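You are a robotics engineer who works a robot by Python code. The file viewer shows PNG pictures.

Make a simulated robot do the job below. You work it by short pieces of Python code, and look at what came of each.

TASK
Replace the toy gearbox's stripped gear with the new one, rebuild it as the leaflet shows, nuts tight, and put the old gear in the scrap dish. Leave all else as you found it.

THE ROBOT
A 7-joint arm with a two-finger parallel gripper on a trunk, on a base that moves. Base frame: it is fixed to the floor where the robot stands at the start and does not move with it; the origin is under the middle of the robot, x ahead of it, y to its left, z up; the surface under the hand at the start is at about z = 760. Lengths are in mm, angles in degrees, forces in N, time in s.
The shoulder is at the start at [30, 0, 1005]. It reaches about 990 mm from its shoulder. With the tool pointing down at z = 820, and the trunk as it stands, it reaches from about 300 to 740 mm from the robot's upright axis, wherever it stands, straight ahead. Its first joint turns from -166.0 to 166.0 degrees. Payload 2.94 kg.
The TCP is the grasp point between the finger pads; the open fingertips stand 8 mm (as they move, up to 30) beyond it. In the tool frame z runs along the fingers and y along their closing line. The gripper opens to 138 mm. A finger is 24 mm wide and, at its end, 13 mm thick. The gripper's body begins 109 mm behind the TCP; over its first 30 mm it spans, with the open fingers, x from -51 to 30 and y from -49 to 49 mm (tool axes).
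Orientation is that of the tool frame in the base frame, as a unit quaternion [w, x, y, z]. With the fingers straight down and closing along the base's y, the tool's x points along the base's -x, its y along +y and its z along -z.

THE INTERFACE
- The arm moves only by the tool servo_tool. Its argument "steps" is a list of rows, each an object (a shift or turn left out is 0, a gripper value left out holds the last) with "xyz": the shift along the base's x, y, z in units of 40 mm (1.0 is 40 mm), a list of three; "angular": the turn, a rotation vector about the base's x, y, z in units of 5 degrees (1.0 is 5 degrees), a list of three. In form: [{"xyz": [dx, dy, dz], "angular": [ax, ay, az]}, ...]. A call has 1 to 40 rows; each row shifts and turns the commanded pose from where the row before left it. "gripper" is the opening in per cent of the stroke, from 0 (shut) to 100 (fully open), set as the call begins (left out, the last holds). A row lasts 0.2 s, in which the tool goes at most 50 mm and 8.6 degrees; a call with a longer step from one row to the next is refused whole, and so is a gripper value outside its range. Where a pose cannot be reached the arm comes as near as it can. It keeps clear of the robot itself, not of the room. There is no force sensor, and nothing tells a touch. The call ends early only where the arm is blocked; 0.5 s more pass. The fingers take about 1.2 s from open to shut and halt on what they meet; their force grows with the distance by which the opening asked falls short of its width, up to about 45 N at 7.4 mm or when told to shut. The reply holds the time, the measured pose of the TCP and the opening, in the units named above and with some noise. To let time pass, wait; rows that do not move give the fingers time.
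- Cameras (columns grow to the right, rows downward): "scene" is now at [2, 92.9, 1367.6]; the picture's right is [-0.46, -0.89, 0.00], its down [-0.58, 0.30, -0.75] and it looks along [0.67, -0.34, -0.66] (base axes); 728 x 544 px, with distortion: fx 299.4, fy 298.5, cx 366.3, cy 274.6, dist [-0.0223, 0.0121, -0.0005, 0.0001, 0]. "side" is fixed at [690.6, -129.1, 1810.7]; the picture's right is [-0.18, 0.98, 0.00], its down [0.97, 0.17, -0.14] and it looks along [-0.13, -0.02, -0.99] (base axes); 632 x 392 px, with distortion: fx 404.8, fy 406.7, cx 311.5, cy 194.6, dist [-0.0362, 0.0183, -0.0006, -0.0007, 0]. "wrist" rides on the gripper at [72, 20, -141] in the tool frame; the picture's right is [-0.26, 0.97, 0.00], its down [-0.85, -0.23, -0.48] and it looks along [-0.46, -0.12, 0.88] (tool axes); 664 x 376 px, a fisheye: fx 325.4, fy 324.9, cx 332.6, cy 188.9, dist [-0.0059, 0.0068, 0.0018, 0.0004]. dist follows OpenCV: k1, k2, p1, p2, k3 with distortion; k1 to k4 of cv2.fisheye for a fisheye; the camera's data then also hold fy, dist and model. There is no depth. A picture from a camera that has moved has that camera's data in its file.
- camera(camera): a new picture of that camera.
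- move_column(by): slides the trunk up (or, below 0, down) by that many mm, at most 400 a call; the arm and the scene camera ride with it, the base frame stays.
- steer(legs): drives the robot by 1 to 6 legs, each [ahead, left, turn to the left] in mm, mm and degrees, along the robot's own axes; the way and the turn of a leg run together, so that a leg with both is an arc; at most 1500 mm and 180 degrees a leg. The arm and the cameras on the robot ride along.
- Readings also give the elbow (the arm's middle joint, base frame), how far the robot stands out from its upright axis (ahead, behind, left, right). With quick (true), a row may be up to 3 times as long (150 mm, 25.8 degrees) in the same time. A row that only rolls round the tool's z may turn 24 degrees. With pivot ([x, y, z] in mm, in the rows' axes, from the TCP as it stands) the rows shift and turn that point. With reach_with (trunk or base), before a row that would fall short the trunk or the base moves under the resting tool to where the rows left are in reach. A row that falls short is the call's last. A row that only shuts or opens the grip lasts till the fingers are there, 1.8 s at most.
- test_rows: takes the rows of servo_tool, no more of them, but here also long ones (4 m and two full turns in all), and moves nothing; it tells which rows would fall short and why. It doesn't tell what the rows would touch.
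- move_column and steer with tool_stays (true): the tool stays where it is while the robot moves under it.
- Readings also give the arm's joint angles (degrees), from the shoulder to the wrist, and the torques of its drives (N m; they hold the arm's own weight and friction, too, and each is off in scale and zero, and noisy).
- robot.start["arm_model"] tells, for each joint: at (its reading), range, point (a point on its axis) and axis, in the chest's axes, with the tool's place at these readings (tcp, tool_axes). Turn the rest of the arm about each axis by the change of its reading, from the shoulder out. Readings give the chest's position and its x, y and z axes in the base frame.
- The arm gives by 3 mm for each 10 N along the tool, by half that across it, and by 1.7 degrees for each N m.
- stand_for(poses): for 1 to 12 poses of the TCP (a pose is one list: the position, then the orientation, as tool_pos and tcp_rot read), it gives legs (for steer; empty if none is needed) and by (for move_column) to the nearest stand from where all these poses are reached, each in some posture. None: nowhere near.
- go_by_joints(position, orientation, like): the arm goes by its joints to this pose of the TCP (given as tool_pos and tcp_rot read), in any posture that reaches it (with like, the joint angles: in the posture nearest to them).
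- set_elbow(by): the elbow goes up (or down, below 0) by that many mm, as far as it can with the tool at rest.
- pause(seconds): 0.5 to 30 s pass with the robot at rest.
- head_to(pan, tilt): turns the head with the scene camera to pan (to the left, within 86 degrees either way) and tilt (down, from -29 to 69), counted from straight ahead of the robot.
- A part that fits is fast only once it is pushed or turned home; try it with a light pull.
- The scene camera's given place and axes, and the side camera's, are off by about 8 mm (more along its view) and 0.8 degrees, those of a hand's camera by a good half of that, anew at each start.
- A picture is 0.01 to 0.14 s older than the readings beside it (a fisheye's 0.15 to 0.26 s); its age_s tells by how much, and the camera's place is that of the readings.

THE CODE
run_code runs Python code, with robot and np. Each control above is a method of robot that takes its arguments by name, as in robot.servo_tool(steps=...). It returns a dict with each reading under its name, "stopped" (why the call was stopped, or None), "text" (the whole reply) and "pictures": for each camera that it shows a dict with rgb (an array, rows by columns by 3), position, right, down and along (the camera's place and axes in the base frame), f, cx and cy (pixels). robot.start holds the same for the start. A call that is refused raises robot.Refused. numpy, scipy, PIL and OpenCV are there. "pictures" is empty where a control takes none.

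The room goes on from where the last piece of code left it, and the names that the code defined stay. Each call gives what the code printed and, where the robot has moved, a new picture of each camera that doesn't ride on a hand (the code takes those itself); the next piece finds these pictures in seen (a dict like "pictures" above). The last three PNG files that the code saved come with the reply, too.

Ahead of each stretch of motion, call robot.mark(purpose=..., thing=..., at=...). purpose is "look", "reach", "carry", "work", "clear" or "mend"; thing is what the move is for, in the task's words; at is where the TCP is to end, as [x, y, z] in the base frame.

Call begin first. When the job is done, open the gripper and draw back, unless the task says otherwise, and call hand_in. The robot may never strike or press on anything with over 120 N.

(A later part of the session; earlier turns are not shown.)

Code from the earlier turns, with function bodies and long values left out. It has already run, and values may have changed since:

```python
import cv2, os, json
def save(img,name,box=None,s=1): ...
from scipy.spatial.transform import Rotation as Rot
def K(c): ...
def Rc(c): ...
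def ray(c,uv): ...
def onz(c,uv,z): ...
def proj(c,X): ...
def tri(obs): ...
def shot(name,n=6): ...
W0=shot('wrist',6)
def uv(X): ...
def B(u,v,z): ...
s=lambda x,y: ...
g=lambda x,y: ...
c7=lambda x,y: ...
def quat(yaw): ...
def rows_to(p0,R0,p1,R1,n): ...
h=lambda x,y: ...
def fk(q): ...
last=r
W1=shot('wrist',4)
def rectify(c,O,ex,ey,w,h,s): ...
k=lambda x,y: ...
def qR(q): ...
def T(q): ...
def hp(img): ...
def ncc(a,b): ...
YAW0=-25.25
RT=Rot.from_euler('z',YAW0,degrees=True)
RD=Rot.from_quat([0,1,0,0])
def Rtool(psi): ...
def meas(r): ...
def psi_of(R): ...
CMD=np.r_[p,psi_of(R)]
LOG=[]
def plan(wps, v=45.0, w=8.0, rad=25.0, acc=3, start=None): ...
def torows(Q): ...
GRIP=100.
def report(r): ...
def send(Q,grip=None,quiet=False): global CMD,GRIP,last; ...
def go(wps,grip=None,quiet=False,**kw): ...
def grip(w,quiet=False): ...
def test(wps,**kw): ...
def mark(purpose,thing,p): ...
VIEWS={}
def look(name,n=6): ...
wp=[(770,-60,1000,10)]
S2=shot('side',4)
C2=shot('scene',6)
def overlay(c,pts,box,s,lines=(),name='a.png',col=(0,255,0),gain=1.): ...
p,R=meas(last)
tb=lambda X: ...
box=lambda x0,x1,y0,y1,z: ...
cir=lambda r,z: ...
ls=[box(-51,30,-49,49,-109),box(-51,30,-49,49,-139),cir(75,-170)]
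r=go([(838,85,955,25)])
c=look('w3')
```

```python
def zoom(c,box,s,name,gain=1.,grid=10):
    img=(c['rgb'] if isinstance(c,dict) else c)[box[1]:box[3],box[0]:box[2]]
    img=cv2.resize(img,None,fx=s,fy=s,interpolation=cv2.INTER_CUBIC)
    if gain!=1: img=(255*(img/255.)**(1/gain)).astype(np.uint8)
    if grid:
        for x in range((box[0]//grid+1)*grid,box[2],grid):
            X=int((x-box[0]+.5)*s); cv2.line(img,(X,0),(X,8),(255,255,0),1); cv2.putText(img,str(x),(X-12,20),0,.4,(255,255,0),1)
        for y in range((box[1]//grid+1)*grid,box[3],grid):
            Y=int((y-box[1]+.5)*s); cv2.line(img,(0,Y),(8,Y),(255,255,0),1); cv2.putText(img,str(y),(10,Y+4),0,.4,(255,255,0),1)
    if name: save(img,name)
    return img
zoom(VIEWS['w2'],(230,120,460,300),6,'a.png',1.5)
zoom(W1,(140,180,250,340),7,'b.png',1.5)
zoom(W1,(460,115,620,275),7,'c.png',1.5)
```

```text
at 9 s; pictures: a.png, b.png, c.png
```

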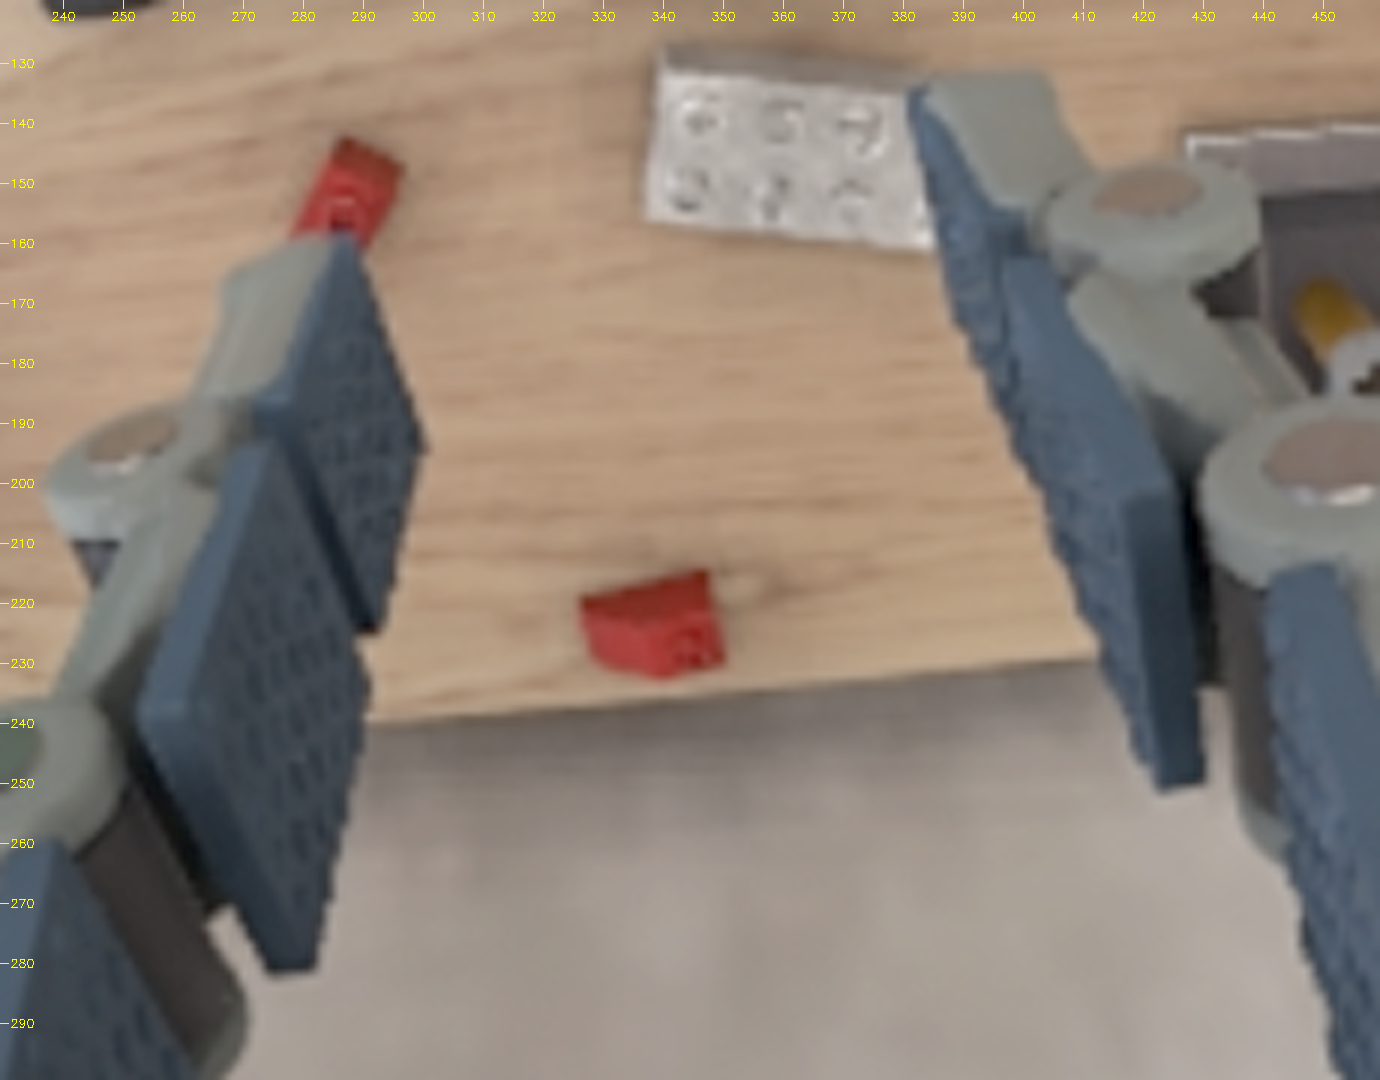

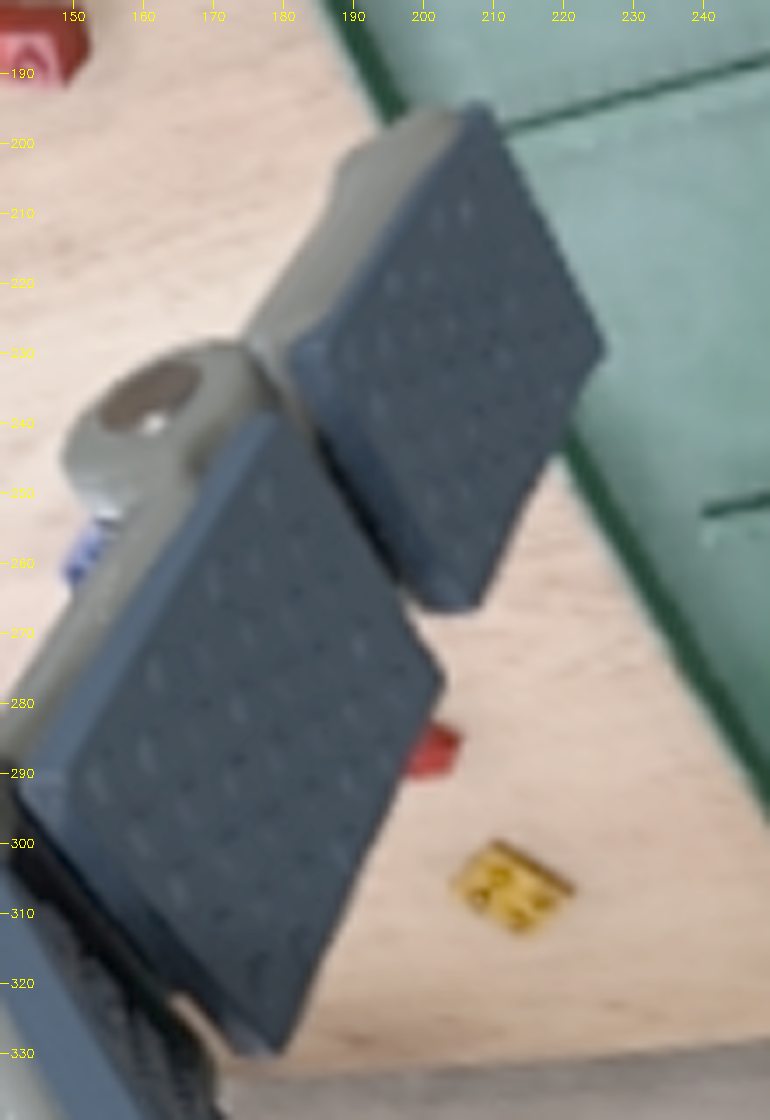

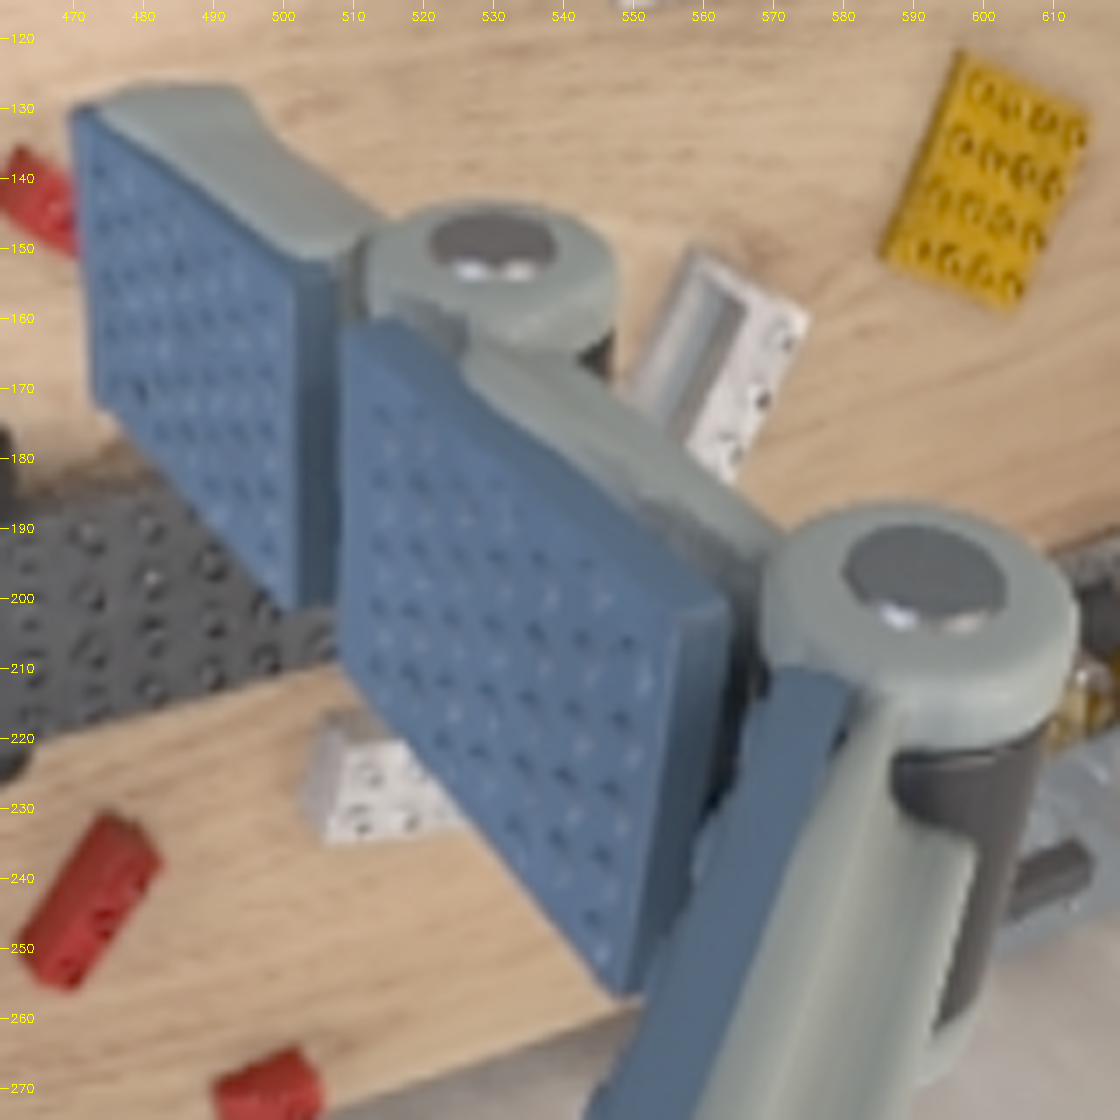

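```python
from scipy.optimize import least_squares
zp=lambda o,s,x,y:(o[0]+(x+.5)/s-.5,o[1]+(y+.5)/s-.5)
# (width key, side, xsign, level, pixel)
FO=[]
for xs,lv,x,y in [(1,0,490,102),(-1,0,608,352),(-1,1,480,612),(-1,2,448,680),(1,3,65,805),(-1,3,282,1054)]: FO.append((138.1,-1,xs,lv,zp((140,180),7,x,y)))
for xs,lv,x,y in [(1,0,67,106),(-1,0,89,404),(1,1,295,280),(-1,1,292,613),(-1,2,337,662),(1,3,678,620),(-1,3,617,998)]: FO.append((138.1,1,xs,lv,zp((460,115),7,x,y)))
for xs,lv,x,y in [(1,0,350,234),(-1,0,430,447),(-1,1,382,634),(-1,2,373,688),(-1,3,315,972),(1,3,180,722)]: FO.append((51.9,-1,xs,lv,zp((230,120),6,x,y)))
for xs,lv,x,y in [(1,0,905,91),(-1,0,954,326),(-1,3,1159,796),(1,3,1125,500)]: FO.append((51.9,1,xs,lv,zp((230,120),6,x,y)))
Rn=Rot.from_matrix(np.array([[-0.2648,-0.848,-0.459],[0.9643,-0.233,-0.126],[0,-0.4757,0.8796]])); tn=np.array([72.3,20,-141.8])
WI={k:W1[k] for k in ('f','fy','cx','cy','dist','model')}
def mkcam(pos,R): 
    M=R.as_matrix(); d=dict(WI); d.update(position=np.array(pos,float),right=M[:,0],down=M[:,1],along=M[:,2]); return d
def he(x): return tn+x[:3], Rot.from_rotvec(x[3:6],degrees=True)*Rn
def fres(x,f):
    t,R=he(x); c=mkcam(t,R); hw,z138,z52,L1,L2,L3=f; L=[0,L1,L2,L3]
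    X=np.array([[xs*hw,sd*w/2,(z138 if w>100 else z52)-L[lv]] for w,sd,xs,lv,_ in FO])
    return (proj(c,X)-np.array([o[4] for o in FO])).ravel()
def F(x): return np.r_[fres(x[:6],x[6:])/.6,x[:3]/4,x[3:6]/.5,(x[7]-8)/.5]
sol=least_squares(F,np.r_[np.zeros(6),12,8,27,25,30,60]); print(sol.x); print(fres(sol.x[:6],sol.x[6:]).reshape(-1,2).T)
print(np.sqrt(np.diag(np.linalg.inv(sol.jac.T@sol.jac))))
HE=sol.x[:6].copy(); FP=sol.x[6:].copy()
W0['p'],W0['R']=meas(robot.start); W0['w']=138.1; VIEWS['w0']=W0
def cam(name,HEx=None):
    v=VIEWS[name]; t,R=he(HE if HEx is None else HEx)
    p,Rt=v.get('pf',v['p']),v.get('Rf',v['R'])
    c=mkcam(p+Rt.apply(t),Rt*R); c['rgb']=v['rgb']; return c
# from here on cameras made by cam() are in the table frame (u,v,z)
def topview(c,z,u0,u1,v0,v1,s):
    return rectify(c,np.array([u1,v1,z*1.]),np.array([0,-1.,0]),np.array([-1.,0,0]),v1-v0,u1-u0,s)
ims=[topview(cam(n),762,400,1000,-650,350,0.7) for n in ('w0','w1','w2','w3')]
save(np.vstack([np.hstack(ims[:2]),np.hstack(ims[2:])]),'a.png')
```

```text
[-3.25 -6.7   4.77 -0.78  1.15 -0.46 11.13  7.93 27.91 33.58 40.3  73.67]
[[-1.28 -1.72 -1.42 -0.99 -0.93 -0.76  0.87  1.18 -0.74  0.39  0.7  -0.21  0.66  0.27 -1.01  1.59  1.8   3.76  5.06  0.47  0.12 -3.   -4.77]
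 [ 0.18 -1.51  0.25 -0.16 -2.69  1.84 -0.12 -2.75 -0.16 -1.31 -0.55 -0.04  0.14  0.73 -0.18  1.01 -0.08  1.66 -1.56  1.26 -1.33  2.71  1.82]]
[0.28 0.34 0.66 0.1  0.15 0.09 0.07 0.5  0.54 0.35 0.37 0.35]
at 9 s; pictures: a.png
```

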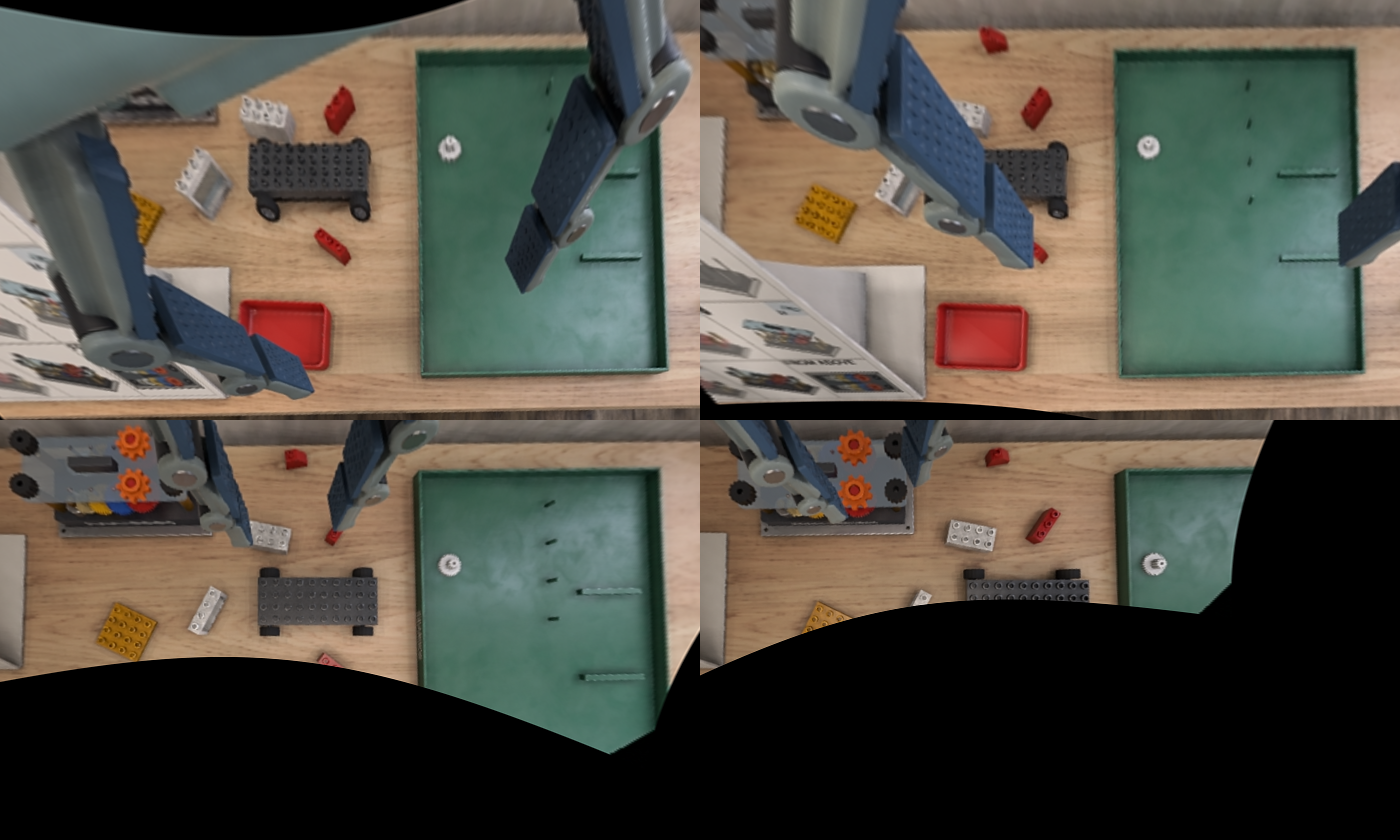

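```python
def woodmask(img):
    hsv=cv2.cvtColor(img,cv2.COLOR_RGB2HSV).astype(int)
    m=(hsv[...,0]>=7)&(hsv[...,0]<=19)&(hsv[...,1]>45)&(hsv[...,1]<150)&(hsv[...,2]>85)
    return cv2.erode(m.astype(np.uint8),np.ones((7,7),np.uint8))
def bp(img,s1=1.0,s2=5):
    gI=np.log(cv2.cvtColor(img,cv2.COLOR_RGB2GRAY).astype(np.float32)+5)
    return cv2.GaussianBlur(gI,(0,0),s1)-cv2.GaussianBlur(gI,(0,0),s2)
def subpix(M):
    y,x=np.unravel_index(M.argmax(),M.shape)
    if y in(0,M.shape[0]-1) or x in (0,M.shape[1]-1): return None
    A=M[y-1:y+2,x-1:x+2].astype(float)
    g_=np.array([A[1,2]-A[1,0],A[2,1]-A[0,1]])/2
    H=np.array([[A[1,2]+A[1,0]-2*A[1,1],(A[2,2]+A[0,0]-A[0,2]-A[2,0])/4],[0,A[2,1]+A[0,1]-2*A[1,1]]]);H[1,0]=H[0,1]
    if np.linalg.eigvalsh(-H).min()<=1e-4: return None
    d=-np.linalg.solve(H,g_)
    if np.abs(d).max()>1.2: return None
    return np.array([x,y])+d,M[y,x],-H
ZT=760.
def tmatch(a,b,s=1.0,hw=20,sr=10,thr=.6,step=24):
    ca,cb=cam(a),cam(b); u0,u1,v0,v1=410,965,-260,330
    A=topview(ca,ZT,u0,u1,v0,v1,s);Bi=topview(cb,ZT,u0,u1,v0,v1,s)
    ma,mb=woodmask(A),woodmask(Bi);fa,fb=bp(A,1.0,4),bp(Bi,1.0,4);out=[]
    for y in range(hw+sr,A.shape[0]-hw-sr,step):
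        for x in range(hw+sr,A.shape[1]-hw-sr,step):
            if ma[y-hw:y+hw+1,x-hw:x+hw+1].mean()<.995 or mb[y-hw:y+hw+1,x-hw:x+hw+1].mean()<.995: continue
            M=cv2.matchTemplate(fb[y-hw-sr:y+hw+sr+1,x-hw-sr:x+hw+sr+1],fa[y-hw:y+hw+1,x-hw:x+hw+1],cv2.TM_CCOEFF_NORMED)
            r=subpix(M)
            if r is None or r[1]<thr: continue
            d=r[0]-sr
            Xa=np.array([u1-y/s,v1-x/s,ZT]);Xb=np.array([u1-(y+d[1])/s,v1-(x+d[0])/s,ZT])
            out.append((a,proj(ca,Xa),b,proj(cb,Xb),Xa,Xb-Xa,r[1]))
    return out
HE=np.zeros(6)
TM=[]
for a,b in [('w0','w1'),('w1','w2'),('w2','w3'),('w0','w2'),('w1','w3')]:
    m=tmatch(a,b,sr=14,thr=.55); TM+=m
    print(a,b,len(m),np.median([x[5] for x in m],0) if m else '',np.std([x[5] for x in m],0) if m else '')
zoom(VIEWS['w3'],(285,90,515,245),6,'a.png',1.4)
zoom(VIEWS['w2'],(420,120,610,250),7,'b.png',1.4)
```

```text
w0 w1 55 [ 1.   -0.45  0.  ] [0.8  0.49 0.  ]
w1 w2 27 [-2.68  0.32  0.  ] [1.13 2.   0.  ]
w2 w3 40 [-1.11 -0.73  0.  ] [0.25 1.75 0.  ]
w0 w2 7 [-4.95 -1.43  0.  ] [1.38 0.65 0.  ]
w1 w3 28 [-4.64 -1.41  0.  ] [1.59 2.48 0.  ]
at 9 s; pictures: a.png, b.png
```

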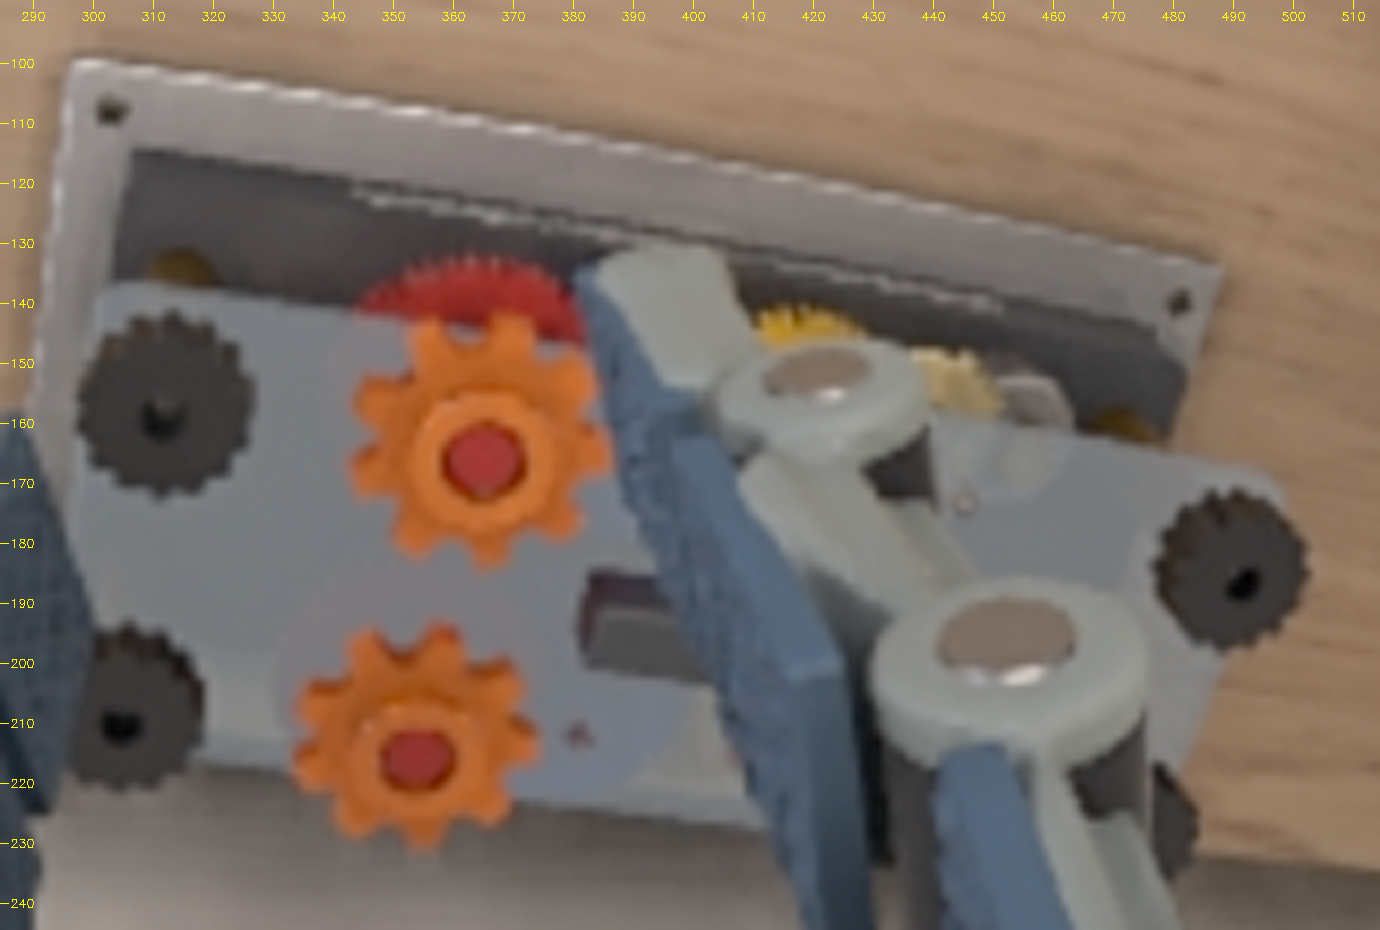

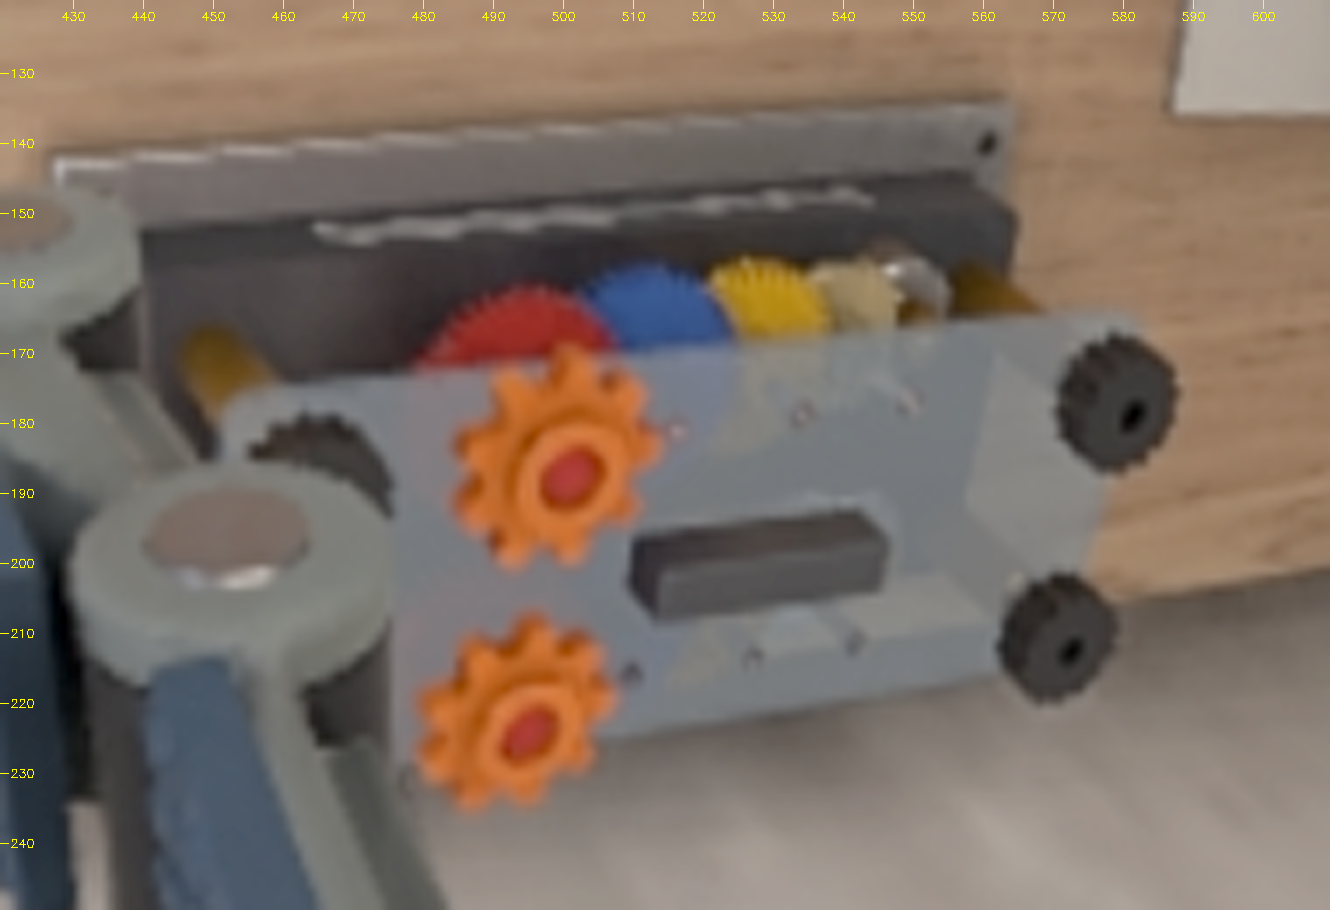

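```python
PT={}  # named points: list of (view,pixel)
def addp(n,v,px): PT.setdefault(n,{})[v]=np.array(px,float)
for n,x,y in [('wheelN',484,460),('wheelF',416,759),('nutNL',1242,583),('screwL',1180,301),('pinWN',964,502),('pinBF',579,736),('screwR',110,110),('nutNR',163,419),('nutFR',121,728)]: addp(n,'w3',zp((285,90),6,x,y))
for n,x,y in [('wheelN',571,477),('wheelF',528,733),('nutNL',1133,414),('screwL',987,143),('pinWN',909,402),('pinBF',632,672),('nutFL',1071,651)]: addp(n,'w2',zp((420,120),7,x,y))
def fres2(x,f):
    t,R=he(x); c=mkcam(t,R); hw,z138,z52,L1,L2,L3,b138,b52,c2,hw2,a0=f; L=[0,L1,L2,L3]
    X=np.array([[xs*(hw if lv<2 else hw2),sd*(w/2+a0+(b138 if w>100 else b52)*L[lv]/100+(c2 if lv>1 else 0)),(z138 if w>100 else z52)-L[lv]] for w,sd,xs,lv,_ in FO])
    return (proj(c,X)-np.array([o[4] for o in FO])).ravel()
FP=np.array([11.5,8,27,33,40,73,0,0,0,11.5,0.])
def BA(views,sp=.5,sr=.1,verbose=True):
    global HE,FP,ZT,X3
    names=[n for n in PT if sum(v in views for v in PT[n])>=2]
    X0=[tri([(cam(v),px) for v,px in PT[n].items() if v in views])[0] for n in names]
    grp={}
    for m in TM:
        if m[0] in views and m[2] in views: grp.setdefault((m[0],m[2]),[]).append(np.r_[m[1],m[3]])
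    grp={k_:np.array(v) for k_,v in grp.items()}
    nv=len(views);nf=len(FP)
    def cams(x):
        t,R=he(x[:6]);out={}
        for i,v in enumerate(views):
            d=x[7+nf+6*i:7+nf+6*i+6];Rt=Rot.from_rotvec(d[3:],degrees=True)*VIEWS[v]['R'];p=VIEWS[v]['p']+d[:3]
            out[v]=mkcam(p+Rt.apply(t),Rt*R);out[v]['pf']=p;out[v]['Rf']=Rt
        return out
    def parts(x):
        cs=cams(x);f=x[7:7+nf];d=x[7+nf:7+nf+6*nv].reshape(-1,6);X=x[7+nf+6*nv:].reshape(-1,3)
        r1=fres2(x[:6],f)
        r2=np.concatenate([(proj(cs[b],onz(cs[a],m[:,:2],x[6])).reshape(-1,2)-m[:,2:]).ravel() for (a,b),m in grp.items()]) if grp else np.zeros(0)
        r3=np.concatenate([proj(cs[v],X[i])-px for i,n in enumerate(names) for v,px in PT[n].items() if v in views])
        sw=np.array([[3. if v=='w0' else 1.] for v in views])
        pr=np.r_[x[:3]/4,x[3:6]/.5,(f[1]-8)/1.,f[10]/.5,(d[:,:3]/sp/sw).ravel(),(d[:,3:]/sr/sw).ravel()]
        return r1,r2,r3,pr
    rob=lambda r:np.sign(r)*np.sqrt(2*4*(np.sqrt(1+r*r/4)-1))
    def F(x):
        r1,r2,r3,pr=parts(x); return np.r_[rob(r1/.6),rob(r2/.5),rob(r3/.35),pr]
    x0=np.r_[HE,ZT,FP,np.zeros(6*nv),np.ravel(X0)]
    so=least_squares(F,x0,x_scale=1.0);x=so.x
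    sd=np.sqrt(np.diag(np.linalg.inv(so.jac.T@so.jac)))
    HE=x[:6].copy();ZT=x[6];FP=x[7:7+nf].copy();cs=cams(x)
    for v in views: VIEWS[v]['pf']=cs[v]['pf'];VIEWS[v]['Rf']=cs[v]['Rf']
    X3=dict(zip(names,x[7+nf+6*nv:].reshape(-1,3)))
    r1,r2,r3,pr=parts(x)
    print('HE',HE,'+-',sd[:6],'ZT',ZT,sd[6]);print('FP',FP);print('rms',[round(float(np.sqrt((r**2).mean())),2) for r in (r1,r2,r3) if len(r)])
    if verbose:
        for i,v in enumerate(views): print(v,x[7+nf+6*i:7+nf+6*i+6])
        for i,n in enumerate(names): print(n,X3[n],sd[7+nf+6*nv+3*i:7+nf+6*nv+3*i+3])
    return r1,r2,r3
r1,r2,r3=BA(['w0','w1','w2','w3']); print(r1.reshape(-1,2).T)
```

```text
HE [ 0.63 -4.74  4.41 -0.31  0.13 -0.11] +- [0.45 0.25 1.18 0.07 0.11 0.07] ZT 759.501216254457 1.384346087017104
FP [11.81  7.73 28.69 32.35 39.61 72.43  4.    4.24 -0.53 11.27  0.21]
rms [0.58, 0.6, 0.09]
w0 [ 0.4   0.19  0.43  0.11  0.07 -0.03]
w1 [ 0.14 -0.22 -0.47  0.07  0.15 -0.09]
w2 [-0.13 -0.16  0.57 -0.05 -0.08 -0.06]
w3 [-0.06  0.35 -0.15 -0.01 -0.04  0.06]
wheelN [869.07 114.87 843.83] [0.98 0.72 1.92]
wheelF [918.87 115.11 844.31] [1.28 0.77 2.03]
nutNL [867.31 237.06 846.1 ] [1.34 1.97 2.66]
screwL [845.2  253.11 769.3 ] [1.22 2.03 3.08]
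pinWN [867.69 191.91 832.84] [1.17 1.33 2.36]
pinBF [918.24 142.3  831.92] [1.4  0.96 2.24]
[[-0.25  0.45  0.09  0.28 -0.15 -0.37  0.02  0.47 -1.05 -0.    0.09 -0.28  0.46  0.35 -0.11  0.26  0.4  -0.86  0.2  -0.04  0.14  0.66 -0.7 ]
 [ 0.53 -0.13  0.81  0.19 -2.02  0.54 -0.   -0.9  -0.53 -0.32  0.32  1.14 -0.45 -0.01  0.25  1.06 -0.38  0.4  -0.77  0.35 -0.85 -0.28  0.45]]
at 9 s; pictures: none, as the robot has not moved
```

```python
mark('reach','near orange wheel',(869,115,864))
r=go([(869,115,897,40)])
c=look('w4'); save(c,'a.png',None,2.2)
zoom(c,(270,100,430,230),9,'b.png',1.3)
print(proj(cam('w4'),[X3['wheelN'],X3['wheelF']]))
```

```text
t 10.1 cmd [869. 115. 897.  40.] err [ 1.14  1.51 -1.6 ] rot [0.07 0.32 0.07] w 51.9 stop None 
   q [10.1, 54.0, 20.0, 67.1, -18.3, 62.2, -28.9] tq [0.6, -18.04, 2.78, -5.54, -0.02, -0.05, 0.1]
[[336.44 148.63]
 [305.84 211.21]]
at 10 s; pictures: scene, side, a.png, b.png
```

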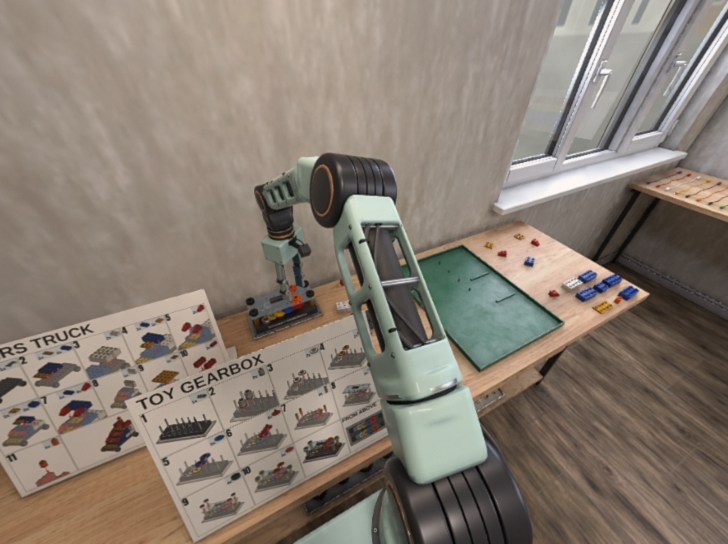

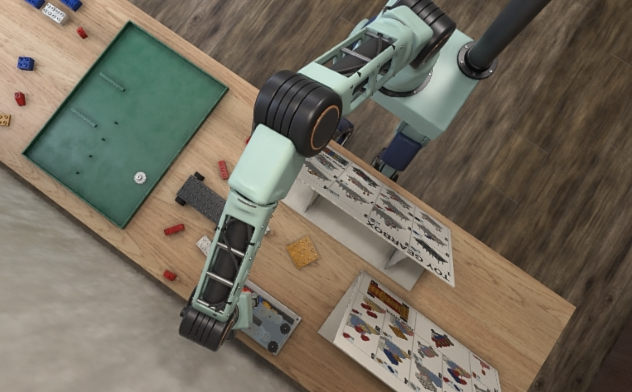

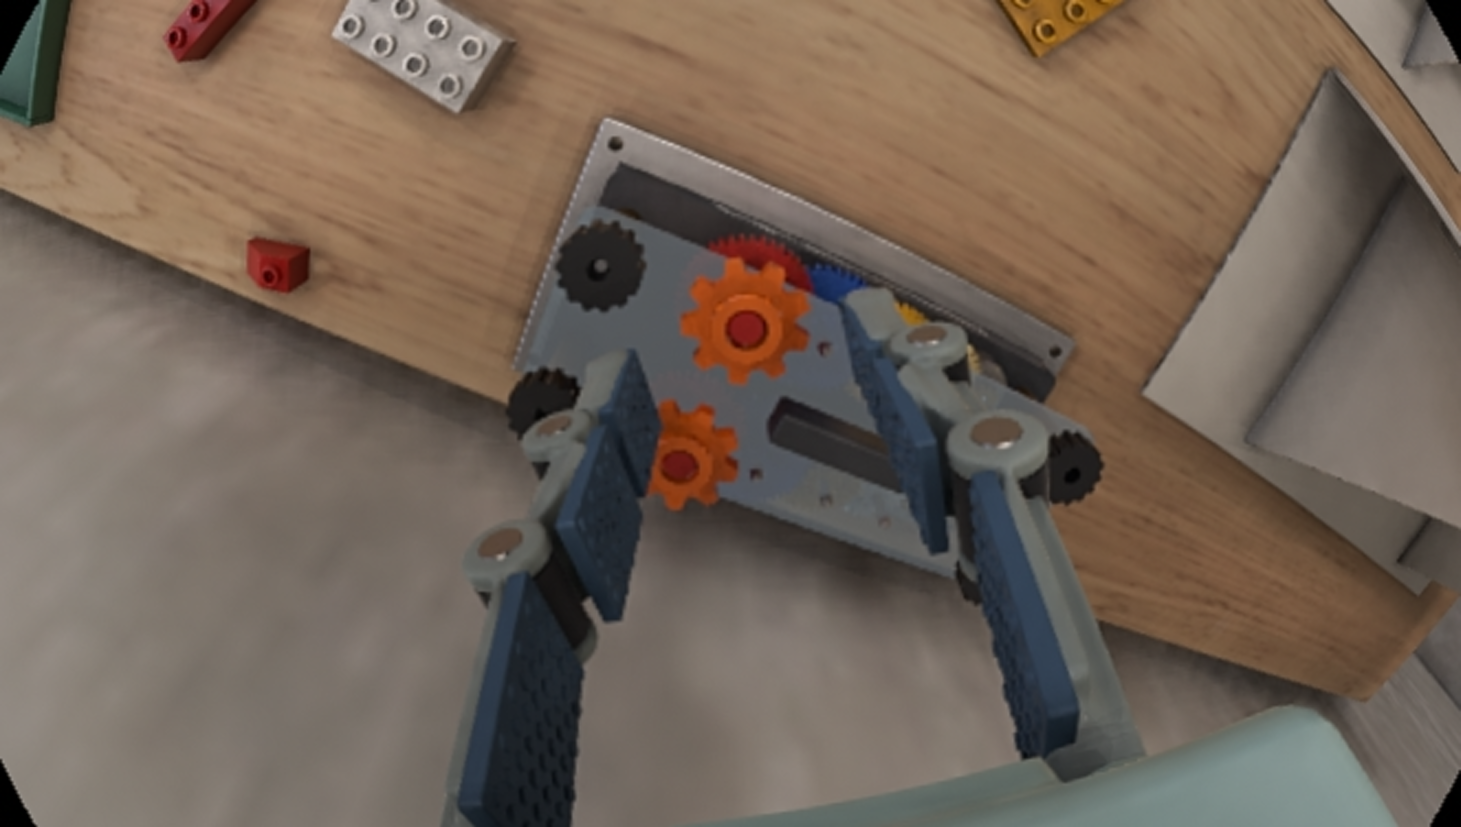

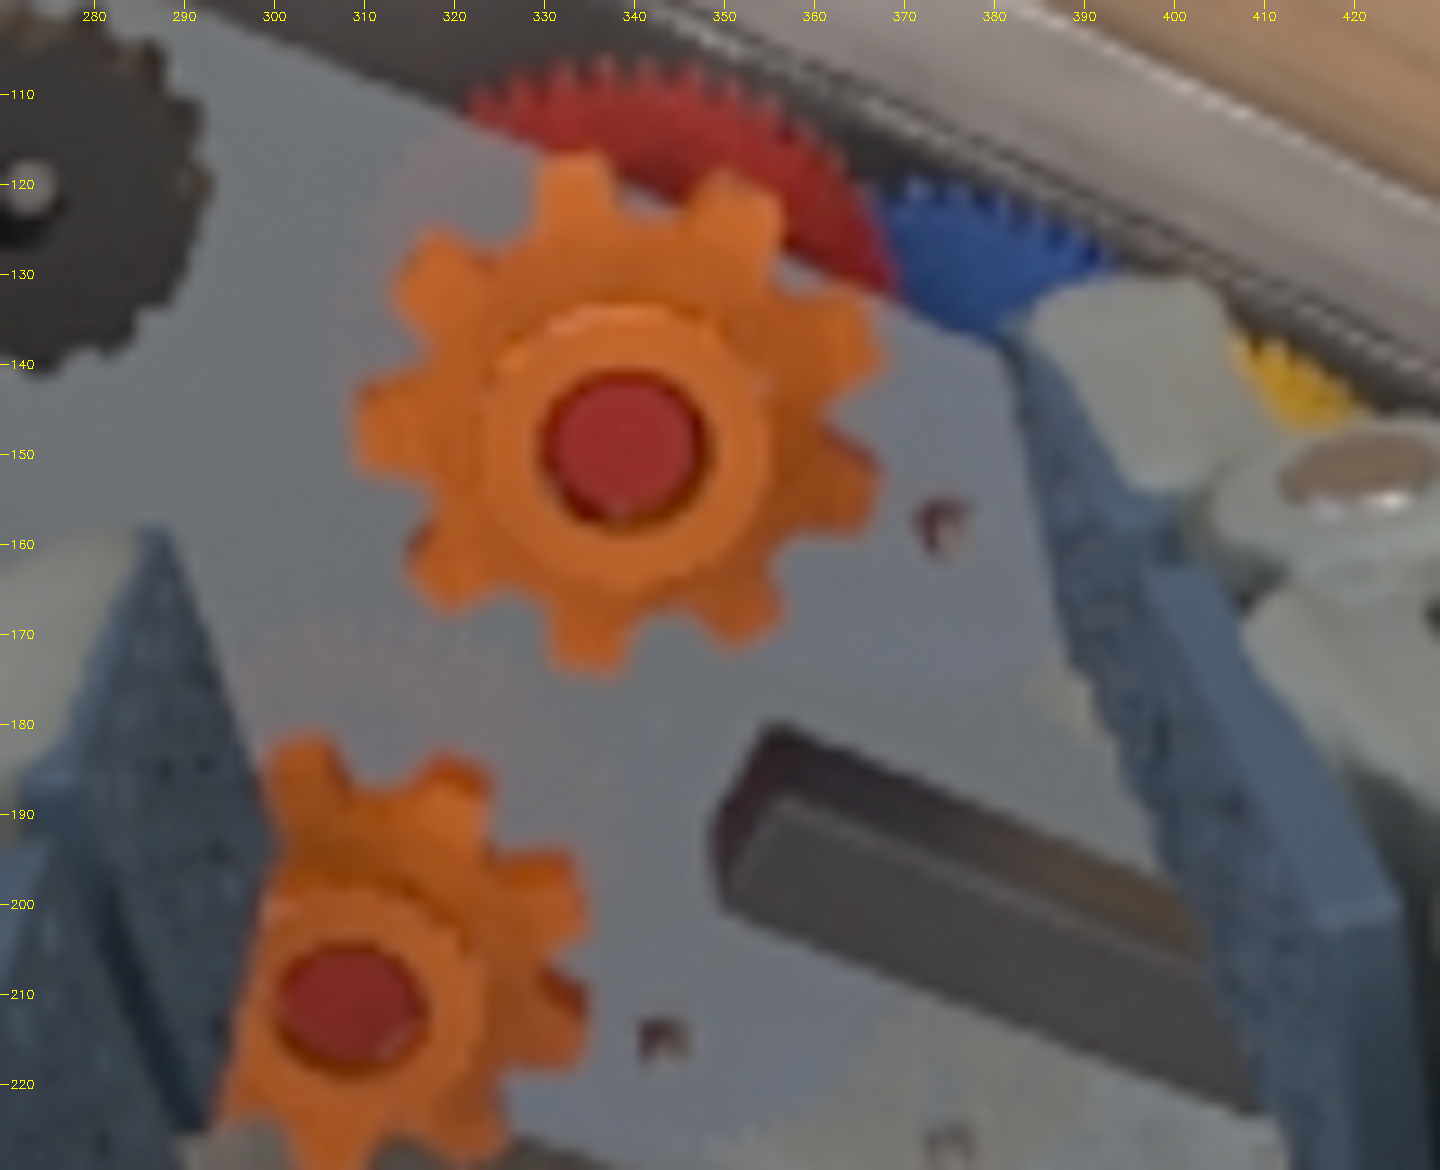

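```python
def blob(v,px,fn,r=14):
    img=VIEWS[v]['rgb'].astype(float); x,y=int(round(px[0])),int(round(px[1]))
    sub=cv2.resize(img[y-r:y+r+1,x-r:x+r+1],None,fx=4,fy=4,interpolation=cv2.INTER_CUBIC)
    m=fn(sub).astype(np.uint8); n,lab,st,ce=cv2.connectedComponentsWithStats(m)
    i=1+np.argmin(np.linalg.norm(ce[1:]-(4*r+1.5),axis=1)+1e3*(st[1:,4]<20))
    return (ce[i]+.5)/4-.5+[x-r,y-r],np.sqrt(st[i,4]/np.pi)/4
for n,x,y in [('wheelN',626,444),('wheelF',351,1008),('pinBF',662,1039),('pinBN',942,527)]: addp(n,'w4',zp((270,100),9,x,y))
addp('pinBN','w2',zp((420,120),7,675,431))
for n,x,y in [('screwR',615,143),('screwL',1055,352),('nutNL',1072,474),('nutNR',600,268)]:
    px=zp((0,0),2.2,x,y)
    if n.startswith('screw'):
        px,rr=blob('w4',px,lambda s_:s_.sum(2)<(s_.sum(2).min()+np.median(s_.sum(2)))/2,6); print(n,px,rr)
        addp(n,'w4',px)
TM=[m for m in TM]
for a,b in [('w3','w4'),('w2','w4')]:
    m=tmatch(a,b,sr=8,thr=.6); TM+=m; print(a,b,len(m),np.median([x[5] for x in m],0))
PT['nutNR'].clear();PT['nutFR'].clear()
r1,r2,r3=BA(['w0','w1','w2','w3','w4'])
def tv(v,z,cu,cv,hw,s,gain=1.3,hw2=None):
    hw2=hw2 or hw
    img=topview(cam(v) if isinstance(v,str) else v,z,cu-hw,cu+hw,cv-hw2,cv+hw2,s); img=(255*(img/255.)**(1/gain)).astype(np.uint8)
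    return img
def tvc(v,z,cu,cv,hw,s,radii=(),gain=1.3):
    img=tv(v,z,cu,cv,hw,s,gain)
    for rr in radii: cv2.circle(img,(int(hw*s*16),int(hw*s*16)),int(rr*s*16),(0,255,0),1,cv2.LINE_AA,4)
    cv2.drawMarker(img,(int(hw*s),int(hw*s)),(0,255,255),cv2.MARKER_CROSS,12,1); return img
X=X3['wheelN']
save(np.vstack([np.hstack([tvc(v,z,X[0],X[1],23,10,(5,10,19)) for v in ('w2','w3','w4')]) for z in (X[2]+1,X[2]-4,X[2]-9)]),'a.png')
```

```text
screwR [279.15  65.25] 2.9214181185347106
screwL [479.21 159.66] 2.2917489221187703
w3 w4 39 [-0.5   2.23  0.  ]
w2 w4 25 [-0.21  1.68  0.  ]
HE [ 0.64 -4.77  4.09 -0.31  0.18 -0.13] +- [0.43 0.23 1.17 0.06 0.1  0.07] ZT 758.9352742245406 1.325888996313287
FP [11.84  7.75 28.78 32.43 39.74 72.63  4.01  4.2  -0.56 11.28  0.3 ]
rms [0.59, 0.63, 0.12]
w0 [ 0.    0.16  0.37  0.13  0.05 -0.01]
w1 [ 0.08 -0.34 -0.43  0.08  0.14 -0.07]
w2 [-0.07  0.23  0.4  -0.04 -0.08 -0.04]
w3 [-0.05  0.95 -0.4   0.04 -0.03  0.07]
w4 [ 0.05 -0.86  0.38 -0.09 -0.03 -0.01]
wheelN [868.76 115.53 843.68] [0.73 0.52 1.74]
wheelF [919.03 116.04 843.6 ] [1.06 0.57 1.89]
nutNL [867.19 238.06 845.63] [1.26 1.92 2.63]
screwL [845.48 255.02 767.31] [0.83 1.56 2.48]
pinWN [867.53 192.77 832.43] [1.08 1.27 2.34]
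pinBF [918.08 142.76 831.88] [1.18 0.77 2.13]
screwR [847.85  53.96 765.34] [1.06 0.56 4.46]
pinBN [868.45 141.84 832.56] [0.79 0.73 1.93]
at 10 s; pictures: a.png
```

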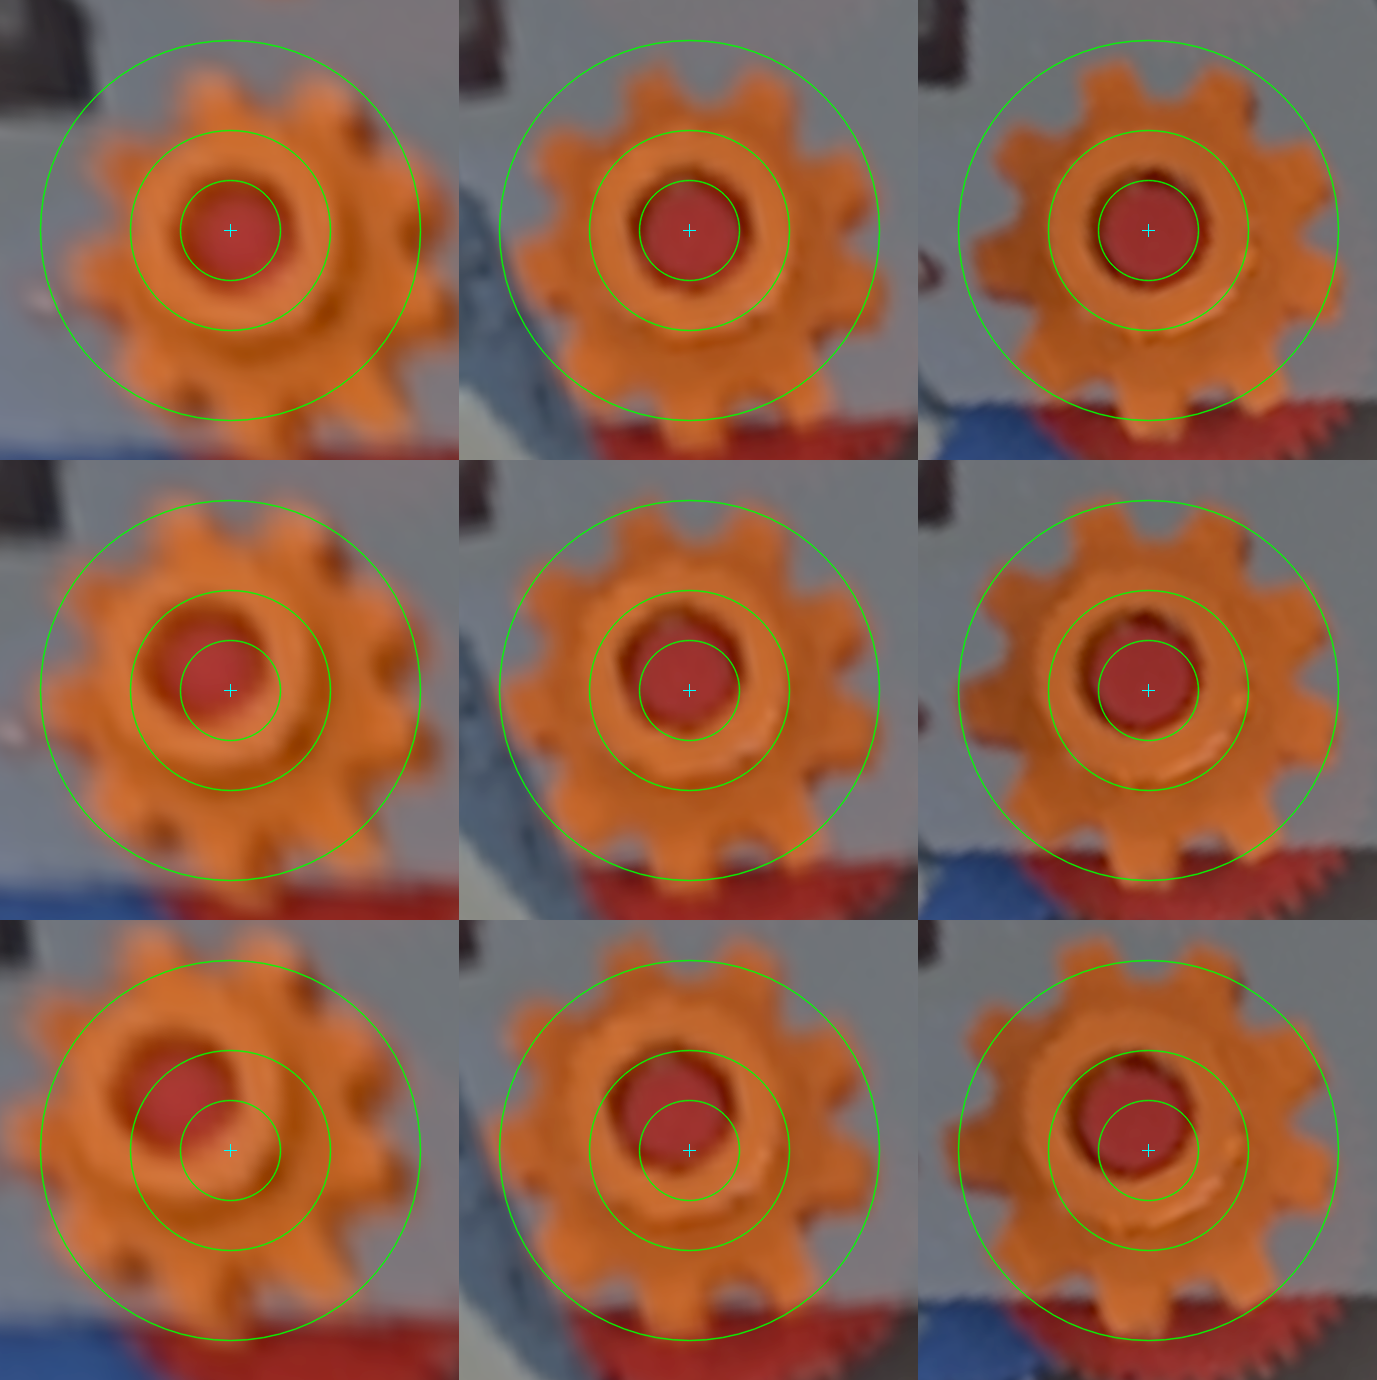

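```python
def tipz(w): return -55+np.sqrt(85.**2-((w-23.5)/2)**2)
def fingers(v,w=None):
    vv=VIEWS[v]; w=vv['w'] if w is None else w; p,R=vv.get('pf',vv['p']),vv.get('Rf',vv['R']); z=tipz(w); out=[]
    for sd in (-1,1):
        y=sd*(w/2+.3); out.append(p+R.apply([[12,y+sd*1.3,z-32],[12,y,z],[-12,y,z],[-12,y+sd*1.3,z-32]]))
    return out
def circ(X,r,n=48): return np.array(X)+r*np.c_[np.cos(np.linspace(0,2*np.pi,n)),np.sin(np.linspace(0,2*np.pi,n)),np.zeros(n)]
d=np.array([868.8,115.5,870.6])-VIEWS['w4']['pf']; print(d)
r=go([(*(CMD[:3]+d),40)],grip=30,v=12)
c=look('w5')
overlay(cam('w5'),[],(270,100,430,230),9,fingers('w5')+[circ(X3['wheelN']+[0,0,.8],10)],'a.png',gain=1.3)
```

```text
[ -1.39  -0.14 -25.18]
t 11.1 cmd [867.61 114.86 871.82  40.  ] err [ 1.98 -0.71 -0.82] rot [0.07 0.32 0.07] w 29.3 stop None 
   q [10.1, 55.6, 19.5, 68.0, -18.6, 59.6, -28.8] tq [-0.06, -18.04, 2.63, -5.38, -0.07, -0.05, 0.12]
at 11 s; pictures: scene, side, a.png
```

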